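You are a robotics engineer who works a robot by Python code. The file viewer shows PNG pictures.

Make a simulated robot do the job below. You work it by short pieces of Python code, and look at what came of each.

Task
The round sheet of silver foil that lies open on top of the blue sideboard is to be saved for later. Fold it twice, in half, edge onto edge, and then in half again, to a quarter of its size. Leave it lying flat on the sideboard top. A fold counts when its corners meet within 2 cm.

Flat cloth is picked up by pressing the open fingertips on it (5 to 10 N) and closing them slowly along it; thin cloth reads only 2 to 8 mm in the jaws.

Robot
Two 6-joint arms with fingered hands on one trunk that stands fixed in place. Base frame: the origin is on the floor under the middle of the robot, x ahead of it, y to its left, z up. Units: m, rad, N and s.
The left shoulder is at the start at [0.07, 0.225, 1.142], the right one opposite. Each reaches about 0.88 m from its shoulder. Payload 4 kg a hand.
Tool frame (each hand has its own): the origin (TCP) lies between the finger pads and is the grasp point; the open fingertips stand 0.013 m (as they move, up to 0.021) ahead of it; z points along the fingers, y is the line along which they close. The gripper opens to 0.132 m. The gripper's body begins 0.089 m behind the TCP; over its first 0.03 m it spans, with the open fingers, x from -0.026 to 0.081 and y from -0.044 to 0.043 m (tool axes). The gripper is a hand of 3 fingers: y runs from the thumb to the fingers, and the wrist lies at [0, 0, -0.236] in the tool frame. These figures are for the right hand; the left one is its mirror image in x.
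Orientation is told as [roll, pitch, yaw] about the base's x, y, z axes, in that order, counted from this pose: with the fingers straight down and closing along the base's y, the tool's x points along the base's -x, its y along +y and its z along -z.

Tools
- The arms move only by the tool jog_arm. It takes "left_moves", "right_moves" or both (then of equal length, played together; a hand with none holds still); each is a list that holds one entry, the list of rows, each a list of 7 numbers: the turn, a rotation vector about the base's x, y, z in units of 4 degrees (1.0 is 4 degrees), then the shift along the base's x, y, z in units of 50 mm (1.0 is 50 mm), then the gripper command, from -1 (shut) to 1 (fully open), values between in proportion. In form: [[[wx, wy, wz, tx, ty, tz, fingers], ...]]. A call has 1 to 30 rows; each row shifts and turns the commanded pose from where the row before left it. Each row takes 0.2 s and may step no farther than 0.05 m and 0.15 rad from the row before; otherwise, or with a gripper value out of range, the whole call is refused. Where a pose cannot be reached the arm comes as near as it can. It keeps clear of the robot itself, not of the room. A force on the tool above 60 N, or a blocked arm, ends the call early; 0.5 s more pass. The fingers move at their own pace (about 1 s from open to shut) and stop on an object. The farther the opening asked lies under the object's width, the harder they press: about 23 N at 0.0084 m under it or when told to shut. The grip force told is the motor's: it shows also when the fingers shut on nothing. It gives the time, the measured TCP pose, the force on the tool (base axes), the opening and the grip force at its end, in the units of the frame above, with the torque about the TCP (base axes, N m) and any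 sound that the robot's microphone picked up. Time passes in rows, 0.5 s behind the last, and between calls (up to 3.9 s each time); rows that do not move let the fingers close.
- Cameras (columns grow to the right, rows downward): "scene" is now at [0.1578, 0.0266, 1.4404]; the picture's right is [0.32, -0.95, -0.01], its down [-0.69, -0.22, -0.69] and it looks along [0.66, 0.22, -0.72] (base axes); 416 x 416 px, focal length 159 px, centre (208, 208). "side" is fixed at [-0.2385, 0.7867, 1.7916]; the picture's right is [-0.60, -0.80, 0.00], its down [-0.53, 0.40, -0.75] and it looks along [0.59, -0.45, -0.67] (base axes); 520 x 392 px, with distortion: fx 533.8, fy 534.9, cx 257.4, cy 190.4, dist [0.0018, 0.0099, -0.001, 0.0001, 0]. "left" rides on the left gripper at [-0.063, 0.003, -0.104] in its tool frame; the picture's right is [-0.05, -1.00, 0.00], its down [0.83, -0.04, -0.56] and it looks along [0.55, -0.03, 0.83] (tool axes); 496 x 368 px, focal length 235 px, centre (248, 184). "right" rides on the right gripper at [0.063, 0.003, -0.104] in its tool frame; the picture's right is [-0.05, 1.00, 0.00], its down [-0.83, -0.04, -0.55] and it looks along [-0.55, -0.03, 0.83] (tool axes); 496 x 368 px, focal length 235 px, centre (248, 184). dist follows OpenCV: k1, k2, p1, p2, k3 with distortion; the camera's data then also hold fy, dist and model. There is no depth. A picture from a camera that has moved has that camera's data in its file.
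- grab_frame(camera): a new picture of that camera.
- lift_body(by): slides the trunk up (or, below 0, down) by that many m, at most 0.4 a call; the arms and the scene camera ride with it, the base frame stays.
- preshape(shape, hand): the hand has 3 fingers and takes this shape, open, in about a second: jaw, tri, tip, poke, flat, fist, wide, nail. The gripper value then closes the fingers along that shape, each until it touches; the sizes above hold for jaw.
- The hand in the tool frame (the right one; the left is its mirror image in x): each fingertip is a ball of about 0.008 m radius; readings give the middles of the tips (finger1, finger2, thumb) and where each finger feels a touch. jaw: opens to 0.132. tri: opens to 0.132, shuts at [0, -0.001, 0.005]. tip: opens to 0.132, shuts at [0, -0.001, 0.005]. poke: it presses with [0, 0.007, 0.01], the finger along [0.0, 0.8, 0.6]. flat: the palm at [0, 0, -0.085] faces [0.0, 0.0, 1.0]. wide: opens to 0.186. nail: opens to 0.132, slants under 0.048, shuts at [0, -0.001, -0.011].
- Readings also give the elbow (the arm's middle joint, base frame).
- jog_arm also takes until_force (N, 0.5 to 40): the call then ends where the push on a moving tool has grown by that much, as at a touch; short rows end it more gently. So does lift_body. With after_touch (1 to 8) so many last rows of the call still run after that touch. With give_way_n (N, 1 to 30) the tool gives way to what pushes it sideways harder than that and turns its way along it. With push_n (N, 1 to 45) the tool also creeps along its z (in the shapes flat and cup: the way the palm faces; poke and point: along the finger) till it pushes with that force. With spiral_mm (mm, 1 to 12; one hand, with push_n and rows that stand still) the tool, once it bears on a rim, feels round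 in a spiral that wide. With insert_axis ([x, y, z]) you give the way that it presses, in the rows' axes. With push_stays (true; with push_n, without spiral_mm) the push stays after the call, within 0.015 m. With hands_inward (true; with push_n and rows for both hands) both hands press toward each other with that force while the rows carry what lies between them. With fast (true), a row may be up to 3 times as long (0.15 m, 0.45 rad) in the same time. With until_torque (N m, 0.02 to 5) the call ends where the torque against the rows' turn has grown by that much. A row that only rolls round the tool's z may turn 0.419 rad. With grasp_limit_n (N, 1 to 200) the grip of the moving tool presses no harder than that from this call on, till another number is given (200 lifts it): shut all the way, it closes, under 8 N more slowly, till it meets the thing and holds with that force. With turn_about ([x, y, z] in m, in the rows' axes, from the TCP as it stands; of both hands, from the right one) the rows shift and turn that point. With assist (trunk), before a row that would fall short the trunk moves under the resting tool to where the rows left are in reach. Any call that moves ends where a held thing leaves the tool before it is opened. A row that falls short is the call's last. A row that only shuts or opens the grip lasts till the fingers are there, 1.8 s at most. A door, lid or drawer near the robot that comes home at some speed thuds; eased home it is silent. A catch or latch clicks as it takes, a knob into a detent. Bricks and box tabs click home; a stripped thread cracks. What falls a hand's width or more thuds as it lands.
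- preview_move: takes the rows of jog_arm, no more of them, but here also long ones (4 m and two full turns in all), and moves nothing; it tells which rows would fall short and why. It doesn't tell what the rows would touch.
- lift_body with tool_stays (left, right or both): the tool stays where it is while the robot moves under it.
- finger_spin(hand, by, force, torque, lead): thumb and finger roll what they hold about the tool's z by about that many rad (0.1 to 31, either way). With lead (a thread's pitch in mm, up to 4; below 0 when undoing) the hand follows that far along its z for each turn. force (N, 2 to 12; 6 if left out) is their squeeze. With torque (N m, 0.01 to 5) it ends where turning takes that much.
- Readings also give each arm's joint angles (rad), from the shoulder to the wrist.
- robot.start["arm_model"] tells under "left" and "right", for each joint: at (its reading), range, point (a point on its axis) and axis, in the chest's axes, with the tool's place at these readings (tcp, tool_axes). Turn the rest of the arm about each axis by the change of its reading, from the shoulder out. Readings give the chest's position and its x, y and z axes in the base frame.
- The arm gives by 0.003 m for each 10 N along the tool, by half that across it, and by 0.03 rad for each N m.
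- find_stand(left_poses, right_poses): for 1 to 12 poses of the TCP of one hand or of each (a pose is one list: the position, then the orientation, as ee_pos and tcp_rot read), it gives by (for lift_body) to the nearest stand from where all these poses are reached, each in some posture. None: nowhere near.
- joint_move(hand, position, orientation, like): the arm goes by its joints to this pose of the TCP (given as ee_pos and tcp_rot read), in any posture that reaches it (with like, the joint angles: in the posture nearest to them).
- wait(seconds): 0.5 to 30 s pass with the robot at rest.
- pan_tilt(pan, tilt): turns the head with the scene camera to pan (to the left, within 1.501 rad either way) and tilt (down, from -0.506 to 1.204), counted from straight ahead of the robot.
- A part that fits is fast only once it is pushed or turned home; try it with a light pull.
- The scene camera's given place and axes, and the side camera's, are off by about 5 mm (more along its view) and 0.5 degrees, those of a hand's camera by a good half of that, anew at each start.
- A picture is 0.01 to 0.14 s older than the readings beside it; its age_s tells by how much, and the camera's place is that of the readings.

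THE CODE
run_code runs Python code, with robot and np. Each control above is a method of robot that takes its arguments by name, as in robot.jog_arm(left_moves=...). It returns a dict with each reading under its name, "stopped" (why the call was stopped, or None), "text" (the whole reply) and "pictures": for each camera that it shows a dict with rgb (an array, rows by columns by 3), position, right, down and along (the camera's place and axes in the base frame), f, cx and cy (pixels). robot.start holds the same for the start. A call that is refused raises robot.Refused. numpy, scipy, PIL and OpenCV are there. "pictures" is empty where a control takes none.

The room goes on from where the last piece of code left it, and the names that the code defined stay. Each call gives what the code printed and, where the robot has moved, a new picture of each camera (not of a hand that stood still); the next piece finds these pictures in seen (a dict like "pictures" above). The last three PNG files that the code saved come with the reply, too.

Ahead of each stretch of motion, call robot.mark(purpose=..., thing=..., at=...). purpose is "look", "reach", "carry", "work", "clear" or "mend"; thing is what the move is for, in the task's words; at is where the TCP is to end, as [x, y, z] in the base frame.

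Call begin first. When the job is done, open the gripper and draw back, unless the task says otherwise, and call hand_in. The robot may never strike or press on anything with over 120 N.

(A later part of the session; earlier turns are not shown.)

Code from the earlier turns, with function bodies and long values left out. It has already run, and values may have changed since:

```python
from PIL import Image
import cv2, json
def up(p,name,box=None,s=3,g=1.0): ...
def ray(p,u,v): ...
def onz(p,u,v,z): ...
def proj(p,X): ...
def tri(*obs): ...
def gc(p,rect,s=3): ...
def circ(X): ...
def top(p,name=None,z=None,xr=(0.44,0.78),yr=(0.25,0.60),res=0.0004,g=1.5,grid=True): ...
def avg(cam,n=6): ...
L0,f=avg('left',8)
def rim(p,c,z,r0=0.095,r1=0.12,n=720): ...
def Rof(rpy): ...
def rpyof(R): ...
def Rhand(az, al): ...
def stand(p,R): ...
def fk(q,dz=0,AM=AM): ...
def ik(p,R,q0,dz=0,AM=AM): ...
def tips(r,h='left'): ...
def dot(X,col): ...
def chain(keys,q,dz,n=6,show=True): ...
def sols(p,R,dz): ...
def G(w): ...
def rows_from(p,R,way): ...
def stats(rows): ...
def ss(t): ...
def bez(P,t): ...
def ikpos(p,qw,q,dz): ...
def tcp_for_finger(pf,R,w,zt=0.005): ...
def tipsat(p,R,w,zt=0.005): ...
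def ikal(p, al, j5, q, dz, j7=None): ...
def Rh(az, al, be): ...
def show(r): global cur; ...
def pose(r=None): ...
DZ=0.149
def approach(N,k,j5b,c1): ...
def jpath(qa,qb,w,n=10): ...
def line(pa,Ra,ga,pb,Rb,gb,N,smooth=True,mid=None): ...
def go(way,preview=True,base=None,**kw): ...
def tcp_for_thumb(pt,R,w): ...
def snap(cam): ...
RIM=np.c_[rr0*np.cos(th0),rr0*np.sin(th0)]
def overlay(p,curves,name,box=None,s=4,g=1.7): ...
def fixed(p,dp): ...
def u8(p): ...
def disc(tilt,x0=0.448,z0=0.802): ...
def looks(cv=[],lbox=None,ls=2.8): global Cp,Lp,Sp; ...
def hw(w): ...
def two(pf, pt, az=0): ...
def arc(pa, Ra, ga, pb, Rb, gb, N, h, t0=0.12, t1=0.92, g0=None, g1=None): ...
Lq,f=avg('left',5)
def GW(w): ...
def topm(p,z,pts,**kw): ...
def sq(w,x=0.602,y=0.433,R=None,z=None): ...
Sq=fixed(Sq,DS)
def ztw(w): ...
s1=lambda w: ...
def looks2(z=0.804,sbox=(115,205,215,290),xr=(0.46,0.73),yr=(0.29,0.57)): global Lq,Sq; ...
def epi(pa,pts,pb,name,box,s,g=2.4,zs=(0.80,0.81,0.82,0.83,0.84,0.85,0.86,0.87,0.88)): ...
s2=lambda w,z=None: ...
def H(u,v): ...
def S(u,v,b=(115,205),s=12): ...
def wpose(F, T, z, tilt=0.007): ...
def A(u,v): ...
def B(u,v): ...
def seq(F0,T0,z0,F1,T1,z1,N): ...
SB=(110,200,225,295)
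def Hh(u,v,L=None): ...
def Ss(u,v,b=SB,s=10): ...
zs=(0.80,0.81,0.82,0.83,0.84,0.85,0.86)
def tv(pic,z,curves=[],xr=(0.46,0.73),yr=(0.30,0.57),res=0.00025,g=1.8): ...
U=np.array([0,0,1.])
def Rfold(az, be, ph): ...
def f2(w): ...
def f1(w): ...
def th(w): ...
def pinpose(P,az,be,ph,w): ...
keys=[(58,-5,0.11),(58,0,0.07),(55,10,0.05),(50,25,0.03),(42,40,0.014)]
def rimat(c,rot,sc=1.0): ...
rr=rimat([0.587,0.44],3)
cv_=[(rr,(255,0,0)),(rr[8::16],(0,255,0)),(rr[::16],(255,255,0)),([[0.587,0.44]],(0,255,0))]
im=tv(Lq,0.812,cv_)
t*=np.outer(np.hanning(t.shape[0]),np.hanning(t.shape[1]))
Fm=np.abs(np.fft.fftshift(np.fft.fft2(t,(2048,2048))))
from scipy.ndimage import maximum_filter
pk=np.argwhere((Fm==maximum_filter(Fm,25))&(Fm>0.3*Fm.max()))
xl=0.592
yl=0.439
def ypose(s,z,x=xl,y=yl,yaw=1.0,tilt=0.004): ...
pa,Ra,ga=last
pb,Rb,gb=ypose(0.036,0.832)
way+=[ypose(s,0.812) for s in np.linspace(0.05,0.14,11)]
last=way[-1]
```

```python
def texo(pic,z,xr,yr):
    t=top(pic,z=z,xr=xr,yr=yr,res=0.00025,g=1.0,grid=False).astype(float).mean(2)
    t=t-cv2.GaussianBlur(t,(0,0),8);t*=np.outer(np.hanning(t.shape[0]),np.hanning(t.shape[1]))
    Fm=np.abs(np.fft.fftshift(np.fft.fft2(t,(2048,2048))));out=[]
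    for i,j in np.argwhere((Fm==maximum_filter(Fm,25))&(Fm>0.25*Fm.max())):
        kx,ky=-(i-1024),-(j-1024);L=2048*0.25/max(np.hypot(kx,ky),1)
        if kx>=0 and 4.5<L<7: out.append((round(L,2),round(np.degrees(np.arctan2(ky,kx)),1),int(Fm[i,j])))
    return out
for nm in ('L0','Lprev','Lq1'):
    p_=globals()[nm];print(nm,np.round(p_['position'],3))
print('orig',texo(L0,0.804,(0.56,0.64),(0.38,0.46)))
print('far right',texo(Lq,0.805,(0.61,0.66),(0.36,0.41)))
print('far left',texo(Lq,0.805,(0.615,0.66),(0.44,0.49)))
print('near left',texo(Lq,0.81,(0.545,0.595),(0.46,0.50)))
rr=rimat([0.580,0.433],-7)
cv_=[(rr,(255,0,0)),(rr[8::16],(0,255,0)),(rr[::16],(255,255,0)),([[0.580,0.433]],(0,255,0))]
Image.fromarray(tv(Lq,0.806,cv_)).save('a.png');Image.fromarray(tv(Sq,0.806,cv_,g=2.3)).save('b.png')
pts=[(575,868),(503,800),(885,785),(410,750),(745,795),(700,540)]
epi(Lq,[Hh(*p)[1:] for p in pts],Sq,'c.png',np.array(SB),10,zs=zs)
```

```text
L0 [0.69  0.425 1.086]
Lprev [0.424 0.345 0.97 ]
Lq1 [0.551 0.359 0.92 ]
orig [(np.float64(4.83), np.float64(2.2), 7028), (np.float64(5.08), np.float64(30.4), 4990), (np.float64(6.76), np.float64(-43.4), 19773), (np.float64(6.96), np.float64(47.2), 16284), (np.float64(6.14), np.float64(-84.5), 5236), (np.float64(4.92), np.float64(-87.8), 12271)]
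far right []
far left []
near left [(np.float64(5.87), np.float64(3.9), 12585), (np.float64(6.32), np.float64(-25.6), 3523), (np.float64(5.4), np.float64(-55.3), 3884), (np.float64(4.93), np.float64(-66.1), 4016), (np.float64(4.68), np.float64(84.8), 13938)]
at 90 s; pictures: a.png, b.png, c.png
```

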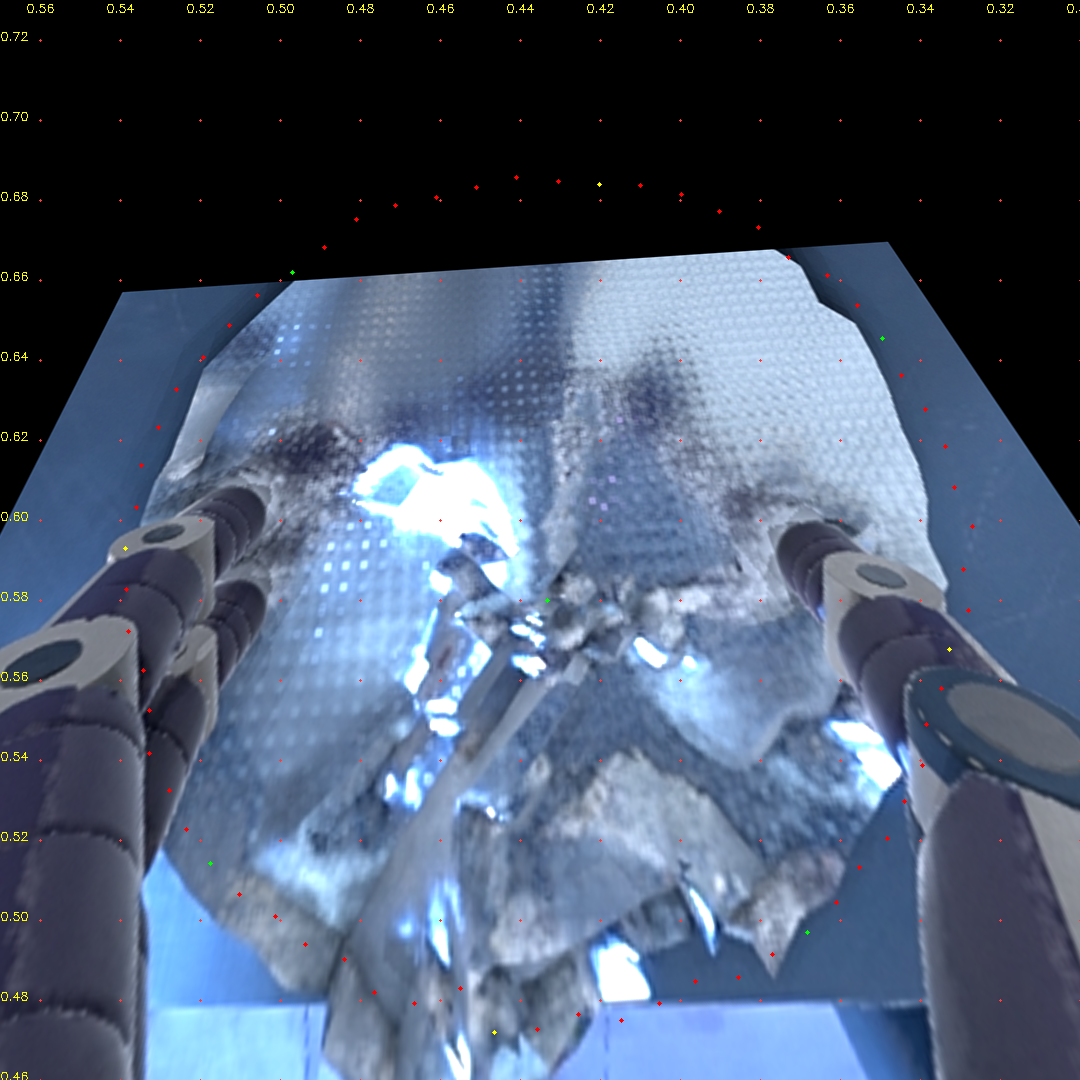

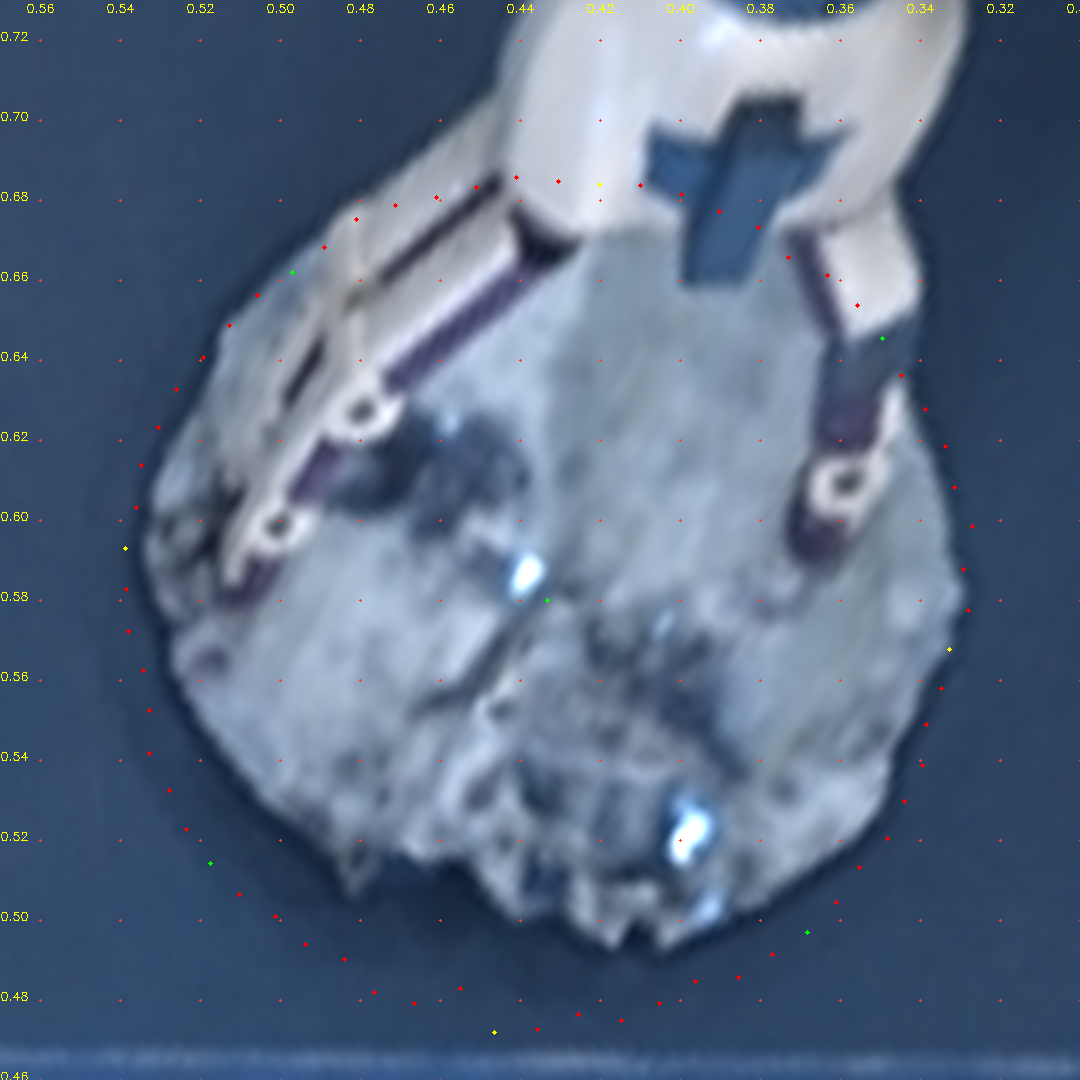

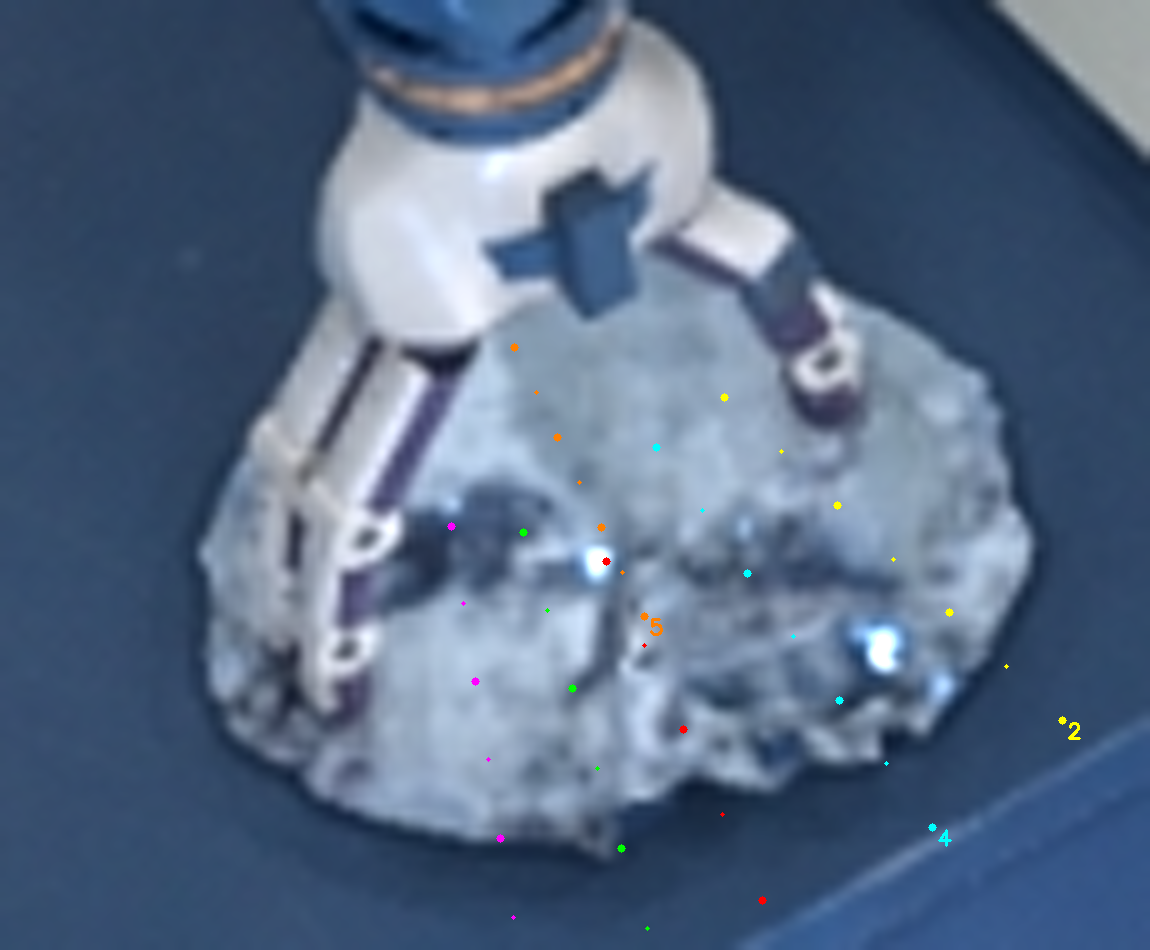

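```python
def texo(pic,z,xr,yr,lo=3,hi=7.5):
    t=top(pic,z=z,xr=xr,yr=yr,res=0.00025,g=1.0,grid=False).astype(float).mean(2)
    t=t-cv2.GaussianBlur(t,(0,0),5);t*=np.outer(np.hanning(t.shape[0]),np.hanning(t.shape[1]))
    Fm=np.abs(np.fft.fftshift(np.fft.fft2(t,(2048,2048))));out=[]
    for i,j in np.argwhere((Fm==maximum_filter(Fm,25))&(Fm>0.25*Fm.max())):
        kx,ky=-(i-1024),-(j-1024);L=2048*0.25/max(np.hypot(kx,ky),1)
        if kx>=0 and lo<L<hi: out.append((round(float(L),2),round(float(np.degrees(np.arctan2(ky,kx))),1),int(Fm[i,j])))
    return sorted(out,key=lambda t:-t[2])[:5]
print('orig',texo(L0,0.804,(0.56,0.64),(0.38,0.46),2))
print('far right',texo(Lq,0.805,(0.61,0.66),(0.36,0.41),2))
print('far left',texo(Lq,0.805,(0.615,0.66),(0.44,0.49),2))
Image.fromarray(tv(L0,0.804,[(rimat([0.604,0.423],0),(255,0,0))],xr=(0.47,0.74),yr=(0.29,0.56))).save('a.png')
```

```text
orig [(6.76, -43.4, 11785), (6.96, 47.2, 9534), (4.87, -87.8, 9215), (4.27, 66.4, 6281), (4.3, -23.8, 5840)]
far right [(2.27, -33.3, 9880), (3.79, 6.8, 8235), (3.64, -72.2, 7304), (3.41, -1.1, 6651), (3.29, 60.3, 4603)]
far left [(3.29, 4.1, 5883), (2.76, -41.5, 4011), (3.37, 84.3, 2914), (4.02, -85.0, 2552), (3.92, 85.2, 2228)]
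at 90 s; pictures: a.png
```

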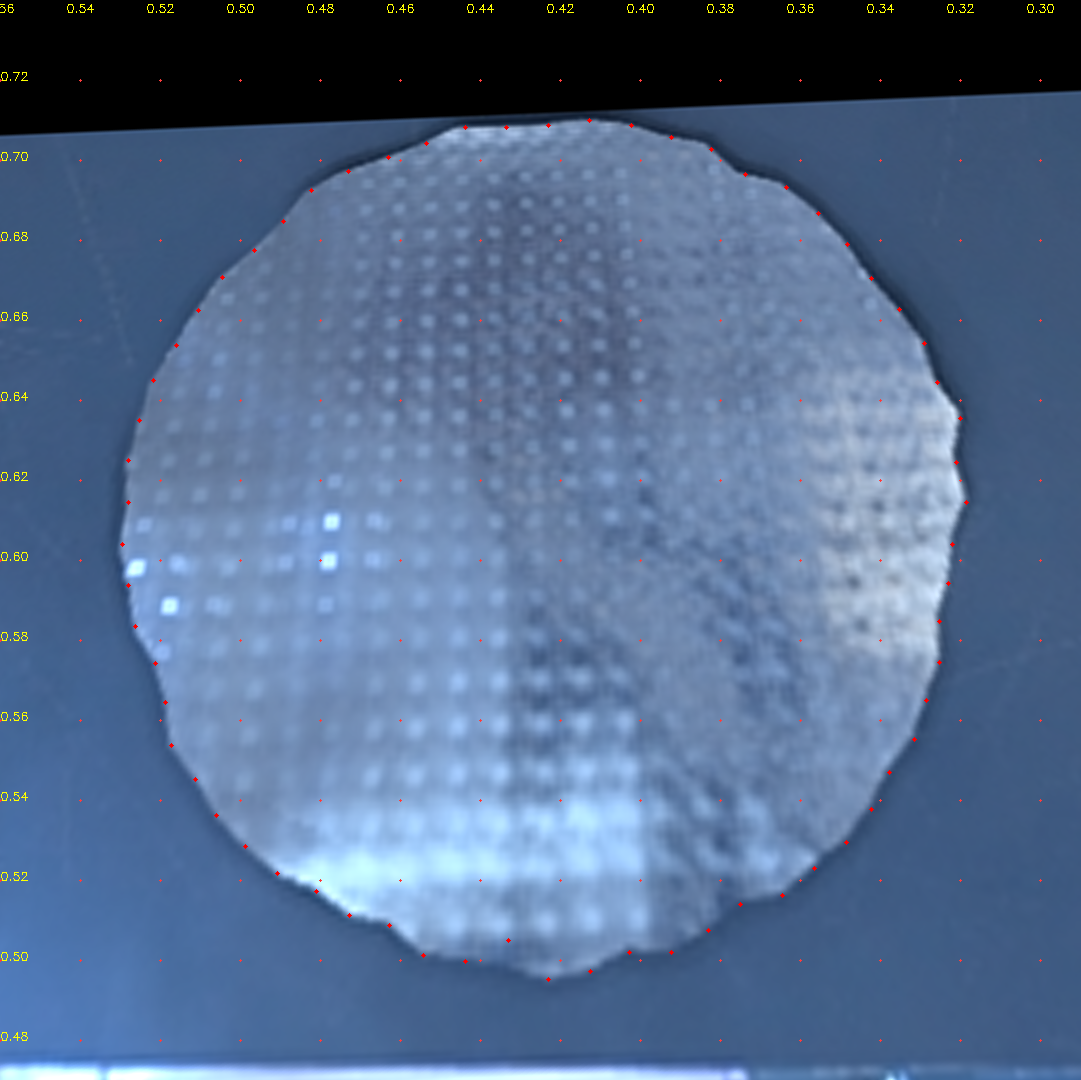

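```python
Cc=np.array([0.578,0.437]);dl=np.array([np.cos(np.radians(75)),np.sin(np.radians(75))]);nb=np.array([dl[1],-dl[0]])
Fp=Cc+0.056*dl+0.012*nb;Tp=Cc-0.056*dl+0.004*nb
pa,Ra,ga=last;pb,Rb,gb=wpose(Fp,Tp,0.813,0.002)
robot.mark(purpose='reach',thing='sheet of silver foil',at=[float(v) for v in pb])
way=arc(pa,Ra,ga,pb,Rb,gb,9,0.848,t0=0.15,t1=0.7)+[wpose(Fp,Tp,0.810,0.002),wpose(Fp,Tp,0.8085,0.002)]
way+=[way[-1]]*2
r=go(way,base=last[:2]);last=way[-1]
looks2(sbox=SB)
```

```text
stopped: None
time 92.9; ee_pos [0.586, 0.4359, 0.8131]; tcp_rot [0.003, 0.006, -0.334]; wrist_force [-0.2, -0.8, 1.1]; torque [0.06, -0.03, -0.03]; width 0.0955; grasp_force 0.1; fingertips [[-0.0119, 0.0552, 0.0054], [0.0133, 0.0564, 0.0049], [-0.0004, -0.0572, 0.0038]]; joint angles [1.686, 0.422, 0.0, 1.028, -0.077, -0.635, 0.878]; chest position [0.0256, 0.0005, 1.292]
tips [[0.6153, 0.4842, 0.8078], [0.5919, 0.4936, 0.8084], [0.5676, 0.3817, 0.8091]]
  > left_mean force: [0.1, -0.14, 2.15]
  > left joints allow a turn about the tool's z of: [3.84, -2.094]
at 93 s; pictures: scene, left, side, a.png, b.png, c.png
```

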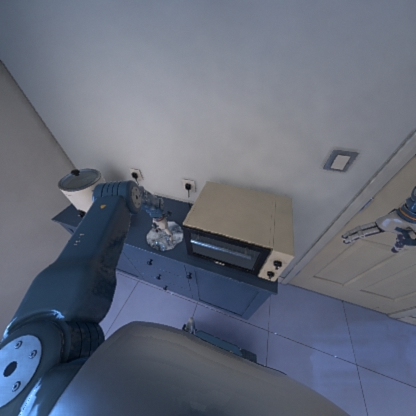

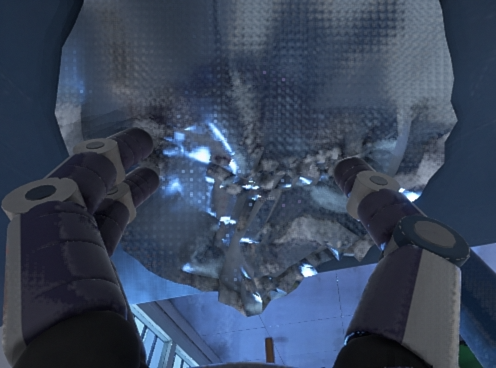

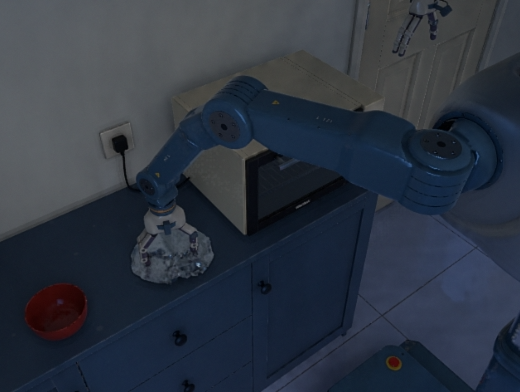

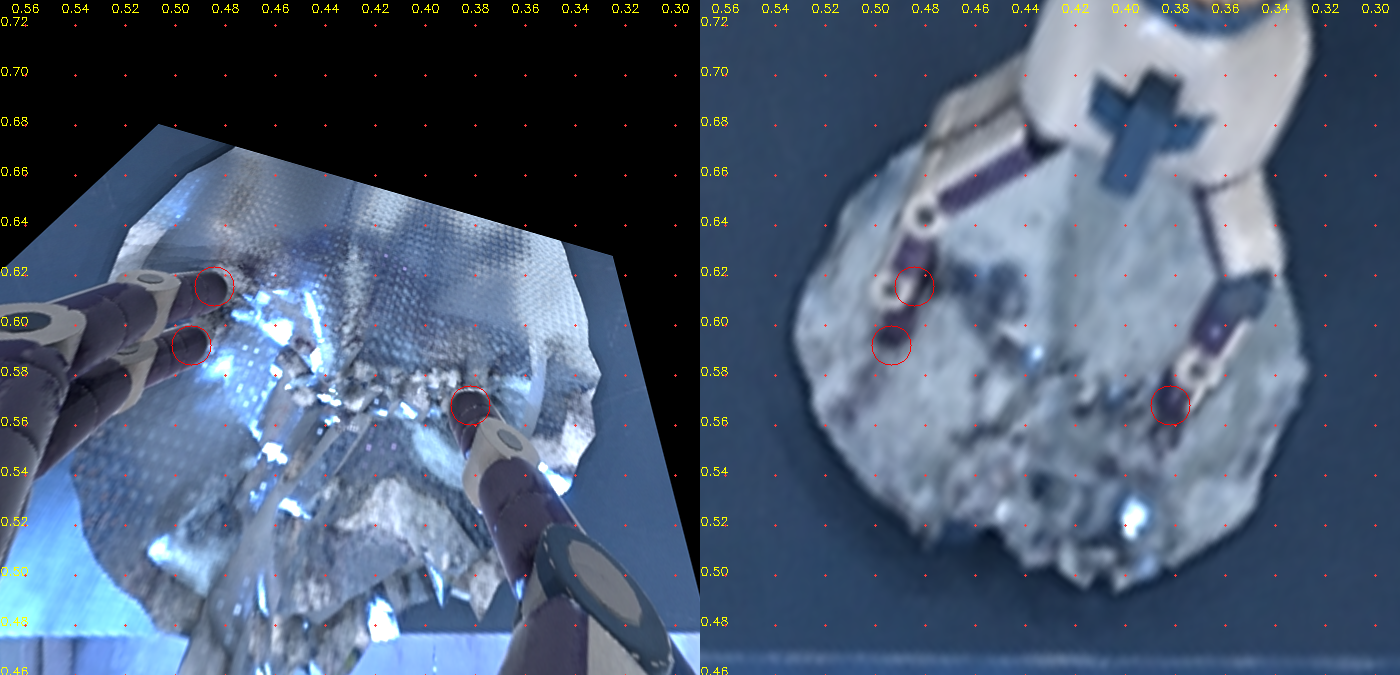

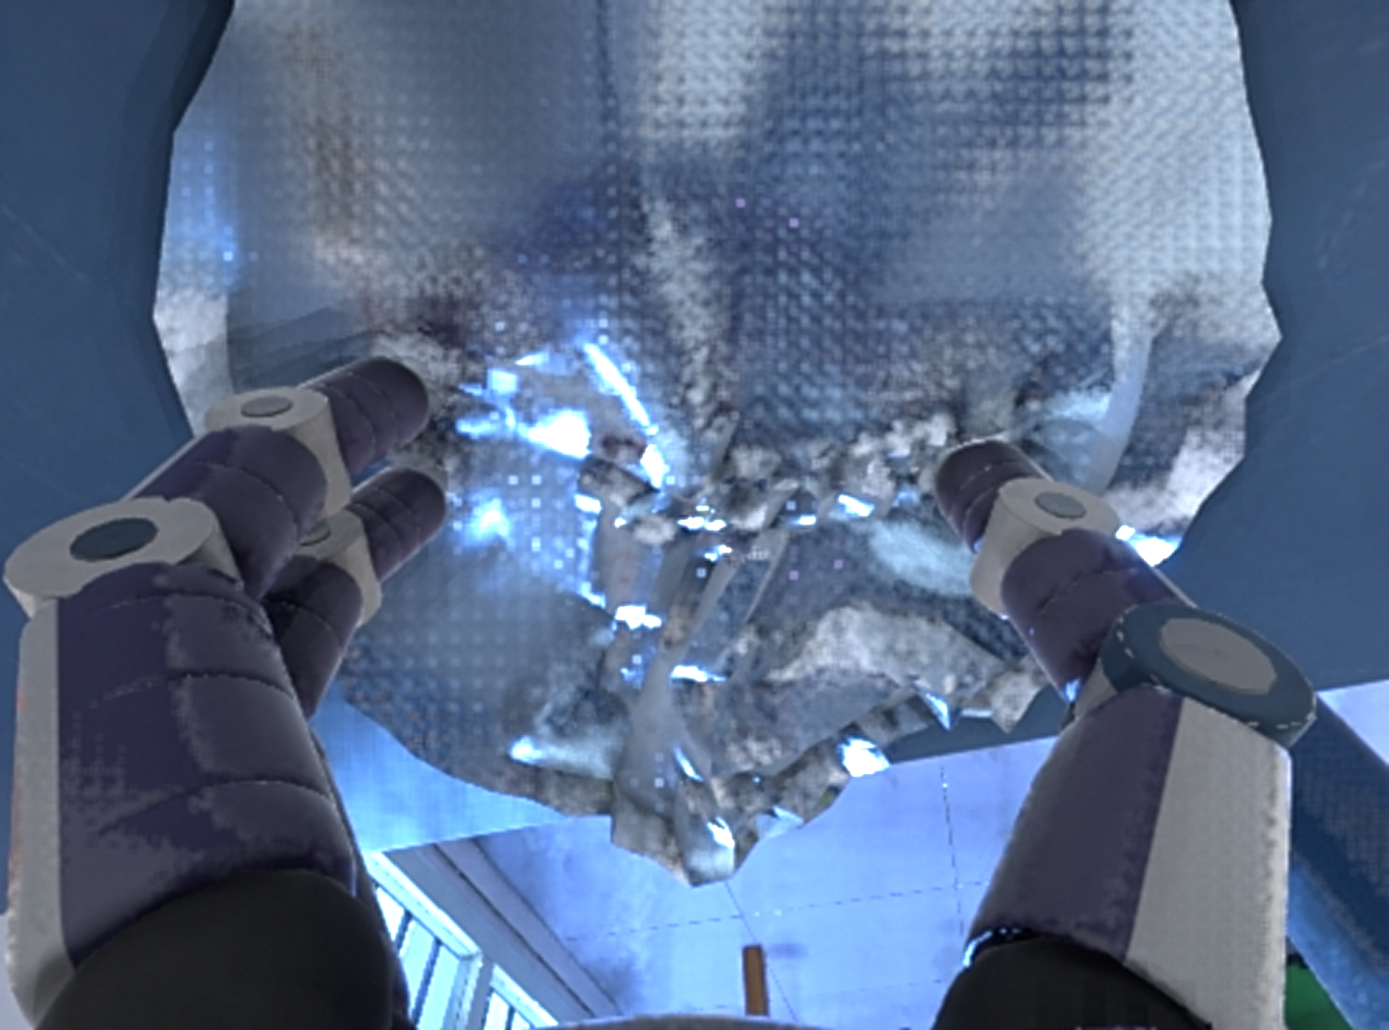

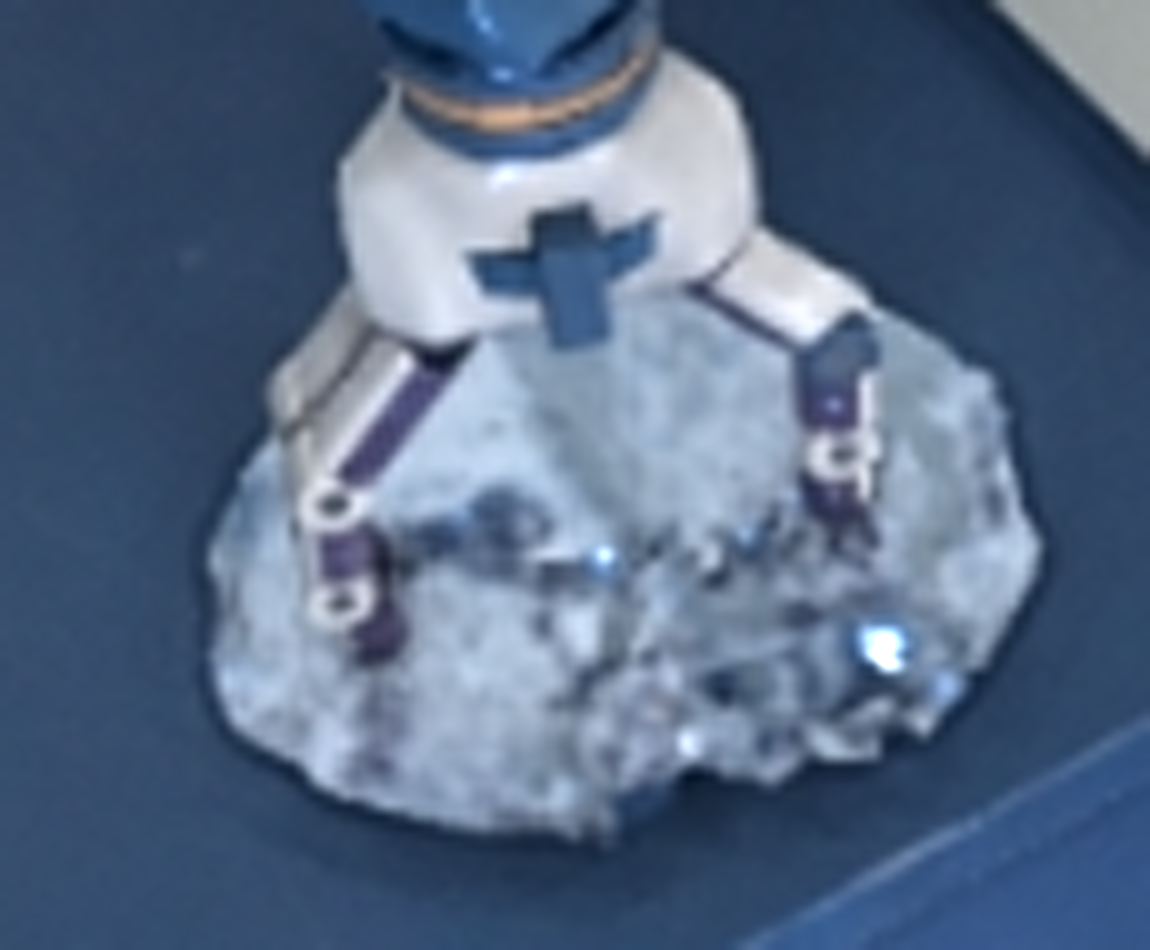

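```python
def rot2(a): a=np.radians(a);return np.array([[np.cos(a),-np.sin(a)],[np.sin(a),np.cos(a)]])
C1=np.array([0.578,0.448]);way=[wpose(Fp,Tp,0.808,0.006)];N=22
for i in range(1,N+1):
    s=i/N;t=0.5*s+0.5*ss(s);M=rot2(112*t);c=Cc+(C1-Cc)*t
    way.append(wpose(c+M@(Fp-Cc),c+M@(Tp-Cc),0.808,0.006))
robot.mark(purpose='work',thing='sheet of silver foil',at=[float(v) for v in way[-1][0]])
r=go(way,base=last[:2]);last=way[-1]
looks2(sbox=SB)
```

```text
stopped: None
time 98.0; ee_pos [0.5787, 0.4581, 0.8141]; tcp_rot [0.008, 0.004, 1.621]; wrist_force [-0.1, -0.4, 3.2]; torque [-0.02, -0.16, -0.04]; width 0.0973; grasp_force 0.0; fingertips [[-0.0124, 0.0559, 0.0059], [0.0133, 0.0564, 0.0049], [0.001, -0.0568, 0.0047]]; joint angles [1.677, 0.468, 0.0, 1.002, -0.063, -0.656, 2.777]; chest position [0.0253, 0.0005, 1.292]
tips [[0.5222, 0.4677, 0.8086], [0.523, 0.442, 0.8097], [0.6354, 0.4599, 0.8089]]
  > left joints allow a turn about the tool's z of: [5.76, -0.175]
at 98 s; pictures: scene, left, side, a.png, b.png, c.png
```

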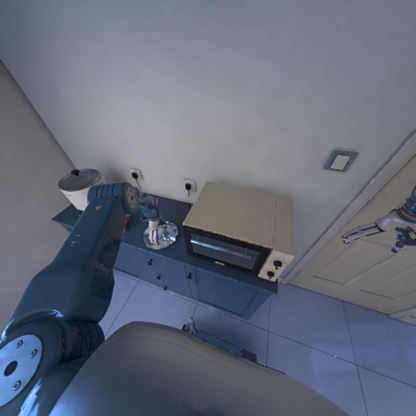

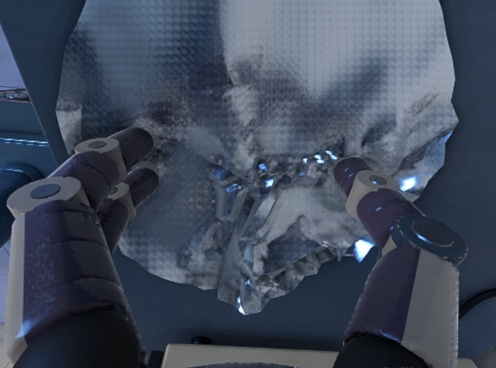

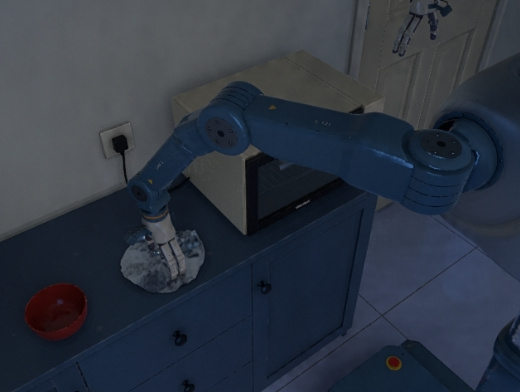

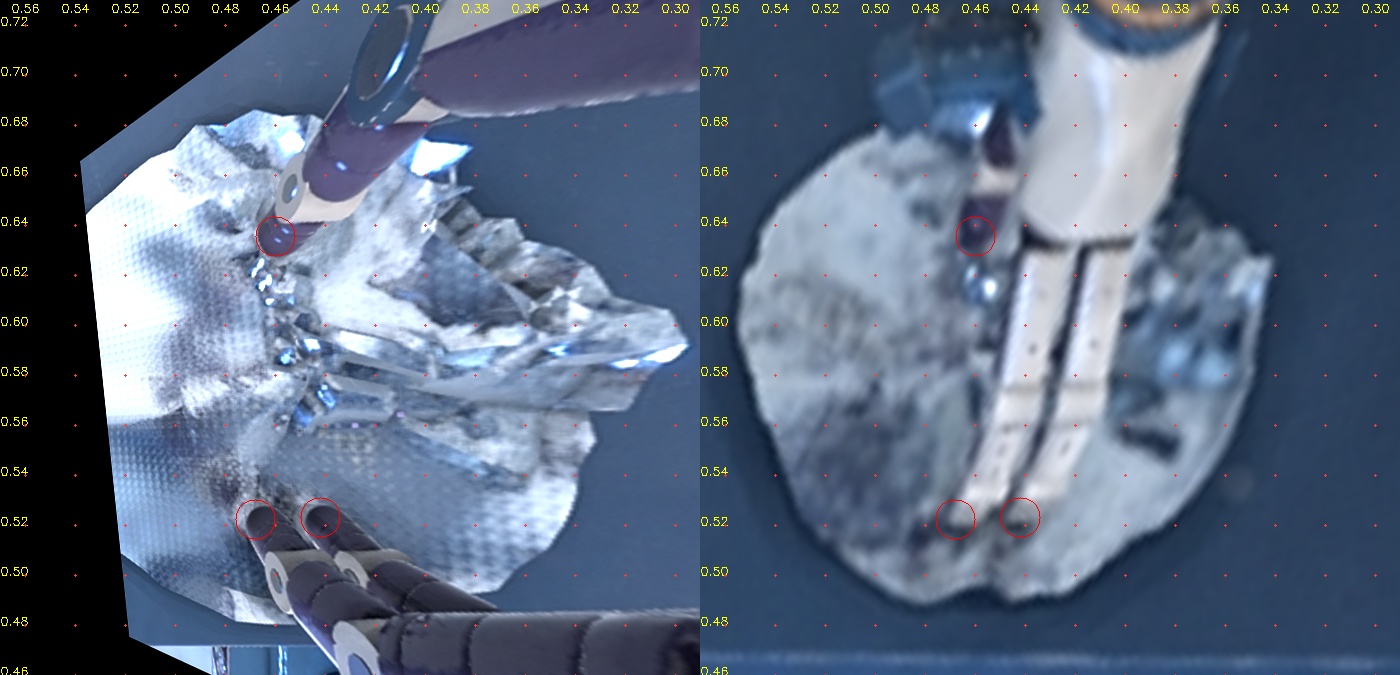

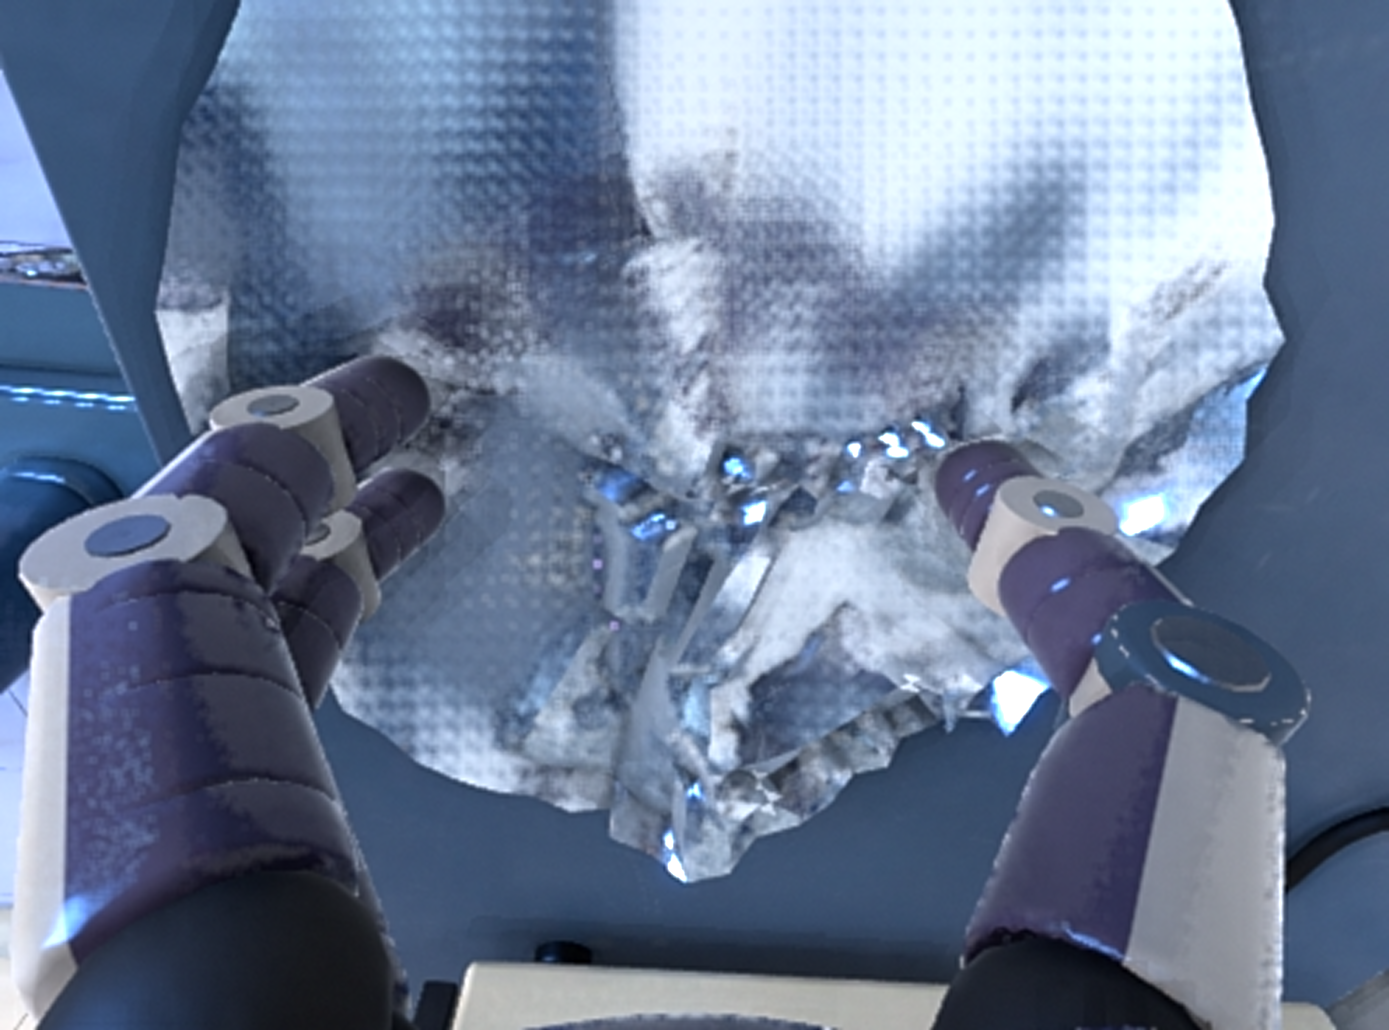

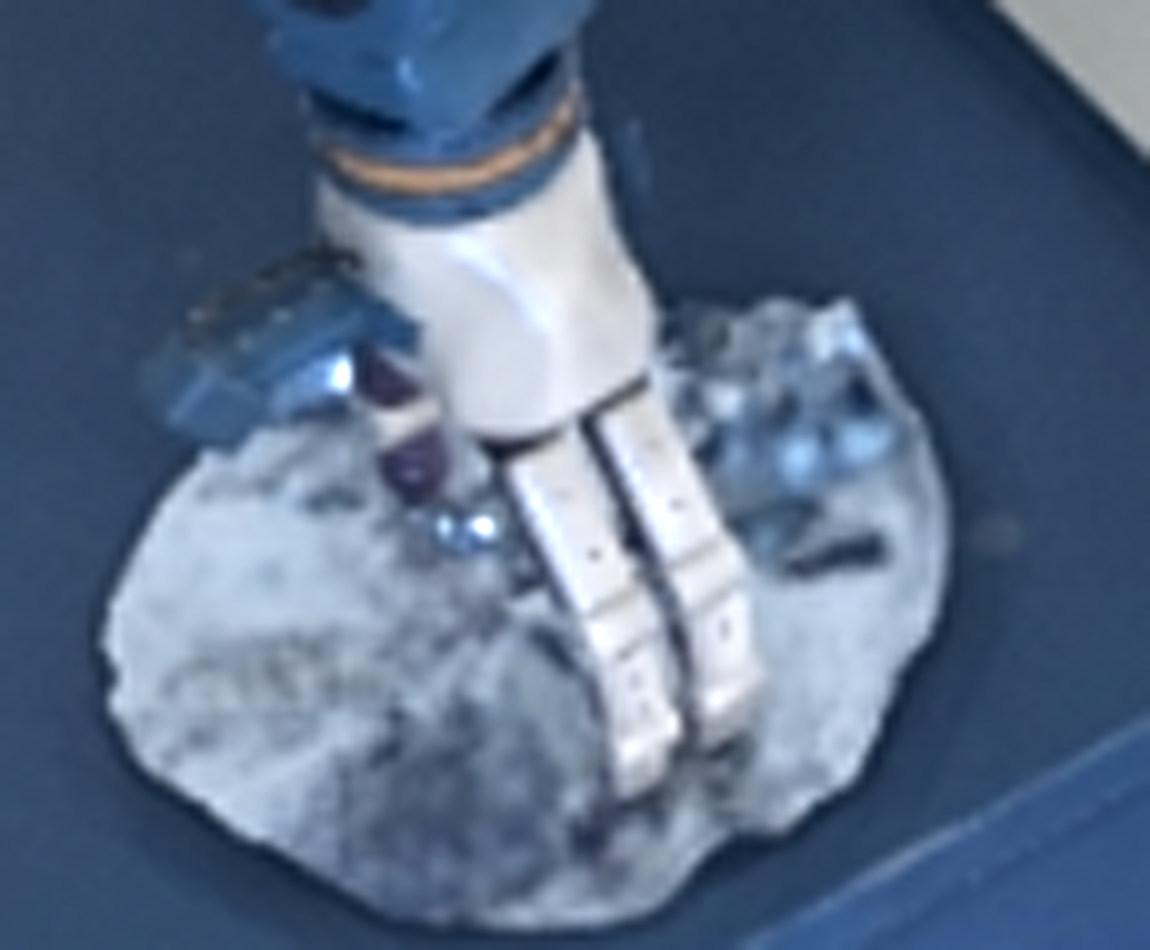

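```python
pc,Rc=pose()
def toolpt(u,v,x,L=None):
    o,d=ray(*Hh(u,v,L));o=Rc.T@(o-pc);d=Rc.T@d;return o+d*(x-o[0])/d[0]
print('thumb dist',toolpt(1058,505,-0.010),'mid',toolpt(1210,660,-0.013))
print('f1 dist',toolpt(270,406,-0.022),'mid',toolpt(125,540,-0.022))
print('f2 dist',toolpt(312,535,0.002))
az=7;cdir=np.array([np.cos(np.radians(az)),np.sin(np.radians(az)),0]);ldir=np.cross(U,cdir)
C3=np.r_[C1,0.804];P0=C3-0.03*cdir+0.008*ldir;P0[2]=0.8085
qa=np.array(cur['left_joint_angles'] if 'left_joint_angles' in cur else cur['left_joint angles'])
pu=np.array([0.575,0.445,0.905]);Ru=Rof([0,0,1.2]);qa,e=ik(pu,Ru,qa,DZ);print(np.round(qa,2),e)
pp,Rp,gp=pinpose(P0+[-0.015,0,0.06],az,55,-3,0.115);qb,e=ik(pp,Rp,[1.6,0.5,0,1.7,-0.4,1.1,1.4],DZ);print(np.round(qb,2),e,pp)
jpath(qa,qb,0.115)
```

```text
thumb dist [-0.01       -0.05557797 -0.01976533] mid [-0.013      -0.05452243 -0.05509916]
f1 dist [-0.022       0.05823012 -0.02330961] mid [-0.022       0.05572573 -0.05387719]
f2 dist [ 0.002       0.06078006 -0.01966681]
[ 2.    0.52  0.    1.29 -0.33 -0.67  2.54] 2.6170256400661823e-09
[ 1.85  0.64  0.    1.99 -0.31  1.1   1.25] 1.102090266499713e-14 [0.54268293 0.38748543 0.87800758]
  0.0 [0.575 0.445 0.905] z [ 0. -0. -1.] y [-0.93  0.36  0.  ] fing [0.514 0.469 0.9  ] thumb [0.637 0.421 0.901]
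  0.1 [0.579 0.439 0.884] z [ 0.1  0.  -1. ] y [-0.87  0.48 -0.08] fing [0.523 0.47  0.874] thumb [0.638 0.407 0.886]
  0.2 [0.582 0.432 0.867] z [ 0.19  0.   -0.98] y [-0.8   0.59 -0.15] fing [0.531 0.471 0.852] thumb [0.636 0.393 0.873]
  0.3 [0.583 0.425 0.854] z [ 0.29  0.01 -0.96] y [-0.7   0.68 -0.21] fing [0.539 0.47  0.836] thumb [0.631 0.38  0.864]
  0.4 [0.583 0.418 0.846] z [ 0.38  0.01 -0.93] y [-0.6   0.76 -0.24] fing [0.545 0.468 0.825] thumb [0.624 0.367 0.858]
  0.5 [0.581 0.411 0.841] z [ 0.47  0.02 -0.88] y [-0.5   0.83 -0.24] fing [0.551 0.466 0.821] thumb [0.616 0.356 0.854]
  0.6 [0.577 0.404 0.841] z [ 0.55  0.03 -0.84] y [-0.4   0.89 -0.23] fing [0.554 0.463 0.822] thumb [0.606 0.345 0.853]
  0.7 [0.571 0.399 0.845] z [ 0.62  0.05 -0.78] y [-0.3   0.93 -0.19] fing [0.555 0.46  0.828] thumb [0.594 0.337 0.854]
  0.8 [0.564 0.394 0.852] z [ 0.69  0.07 -0.72] y [-0.23  0.97 -0.13] fing [0.552 0.457 0.84 ] thumb [0.582 0.33  0.858]
  0.9 [0.554 0.39  0.863] z [ 0.76  0.1  -0.65] y [-0.16  0.99 -0.04] fing [0.547 0.455 0.857] thumb [0.568 0.325 0.864]
  1.0 [0.543 0.387 0.878] z [ 0.81  0.13 -0.57] y [-0.12  0.99  0.05] fing [0.539 0.453 0.879] thumb [0.554 0.322 0.872]
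at 98 s; pictures: none, as the robot has not moved
```

```python
def caps(w,which):
    h=w/2+0.009
    if which=='t': pts=[(0,-h,0.004,0.008),(0,-h,-0.02,0.010),(0,-h+0.001,-0.055,0.012),(0,-0.028,-0.10,0.013)]
    else:
        x=0.012 if which=='f2' else -0.012;pts=[(x,h-0.001,0.005,0.008),(x,h+0.001,-0.022,0.010),(x,h-0.001,-0.054,0.011),(x,0.028,-0.10,0.011)]
    pts=np.array(pts);return np.vstack([np.linspace(a,b,10) for a,b in zip(pts[:-1],pts[1:])])
def flapdist(X,C,c,l,psi,Rr=0.10,quarter=False):
    # signed distance of points to the flap (a half disc hinged on the crease)
    d=-l*np.cos(psi)+U*np.sin(psi);n=l*np.sin(psi)+U*np.cos(psi)
    Y=X-C;a=Y@c;b=Y@d;h=Y@n;bb=np.maximum(b,0);aa=np.maximum(a,0) if quarter else a;rr=np.hypot(aa,bb);k=np.minimum(1,Rr/np.maximum(rr,1e-9))
    return np.sqrt((a-aa*k)**2+(b-bb*k)**2+h*h),aa*k,bb*k,h
def simfold(keys,P0,C,az,Rr=0.10,psi=15,quarter=False,roll=0.008):
    c=np.array([np.cos(np.radians(az)),np.sin(np.radians(az)),0]);l=np.cross(U,c)
    for be,ph,w in keys:
        P=P0+l*roll*np.radians(max(ph,0));p,R,g=pinpose(P,az,be,ph,w);T=caps(w,'t');X=p+T[:,:3]@R.T
        while psi<170:
            d,a,b,h=flapdist(X,C,c,l,np.radians(psi),Rr,quarter);k=np.argmin(d-T[:,3])
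            if (d-T[:,3]).min()>0.002 and not ((h>0)&(d<np.abs(h)+1e-6)).any(): break
            psi+=1
        palm=p+np.array([[x,y,-0.087] for x in (-0.06,-0.03,0,0.026) for y in np.linspace(-0.04,0.04,9)])@R.T
        dp=flapdist(palm,C,c,l,np.radians(psi),Rr,quarter)[0].min()
        F=np.vstack([caps(w,'f1'),caps(w,'f2')]);XF=p+F[:,:3]@R.T;df=(flapdist(XF,C,c,l,np.radians(psi),Rr,quarter)[0]-F[:,3])
        low=(XF[:,2]-F[:,3])[[i for i in range(60) if i%30>4]].min()
        print('be %d ph %d w %.3f psi %d contact along %.3f out %.3f thumbz %.3f normal %.2f | palm %.3f fingers %.4f lowlink %.3f'%(be,ph,w,psi,a[k],b[k],T[k,2],abs(h[k])/d[k],dp,df.min(),low))
keys=[(55,-3,0.115),(55,-3,0.095),(55,-2,0.08),(55,2,0.07),(55,7,0.06),(54,13,0.05),(52,20,0.04),(50,27,0.03),(47,33,0.022),(44,38,0.016),(42,42,0.012)]
simfold(keys,P0,C3,7)
```

```text
be 55 ph -3 w 0.115 psi 15 contact along -0.027 out 0.096 thumbz -0.009 normal 0.50 | palm 0.040 fingers 0.0017 lowlink 0.808
be 55 ph -3 w 0.095 psi 15 contact along -0.035 out 0.094 thumbz -0.015 normal 0.51 | palm 0.040 fingers 0.0017 lowlink 0.808
be 55 ph -2 w 0.080 psi 26 contact along -0.049 out 0.087 thumbz -0.032 normal 0.77 | palm 0.035 fingers 0.0017 lowlink 0.808
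be 55 ph 2 w 0.070 psi 38 contact along -0.058 out 0.081 thumbz -0.043 normal 0.81 | palm 0.031 fingers 0.0020 lowlink 0.808
be 55 ph 7 w 0.060 psi 51 contact along -0.065 out 0.076 thumbz -0.051 normal 0.87 | palm 0.029 fingers 0.0026 lowlink 0.808
be 54 ph 13 w 0.050 psi 66 contact along -0.070 out 0.072 thumbz -0.060 normal 0.82 | palm 0.027 fingers 0.0033 lowlink 0.808
be 52 ph 20 w 0.040 psi 82 contact along -0.071 out 0.070 thumbz -0.060 normal 0.96 | palm 0.026 fingers 0.0039 lowlink 0.808
be 50 ph 27 w 0.030 psi 97 contact along -0.072 out 0.069 thumbz -0.060 normal 1.00 | palm 0.024 fingers 0.0037 lowlink 0.807
be 47 ph 33 w 0.022 psi 110 contact along -0.066 out 0.066 thumbz -0.055 normal 1.00 | palm 0.023 fingers 0.0029 lowlink 0.807
be 44 ph 38 w 0.016 psi 120 contact along -0.063 out 0.066 thumbz -0.055 normal 1.00 | palm 0.022 fingers 0.0018 lowlink 0.807
be 42 ph 42 w 0.012 psi 127 contact along -0.061 out 0.067 thumbz -0.055 normal 1.00 | palm 0.022 fingers 0.0009 lowlink 0.807
at 98 s; pictures: none, as the robot has not moved
```

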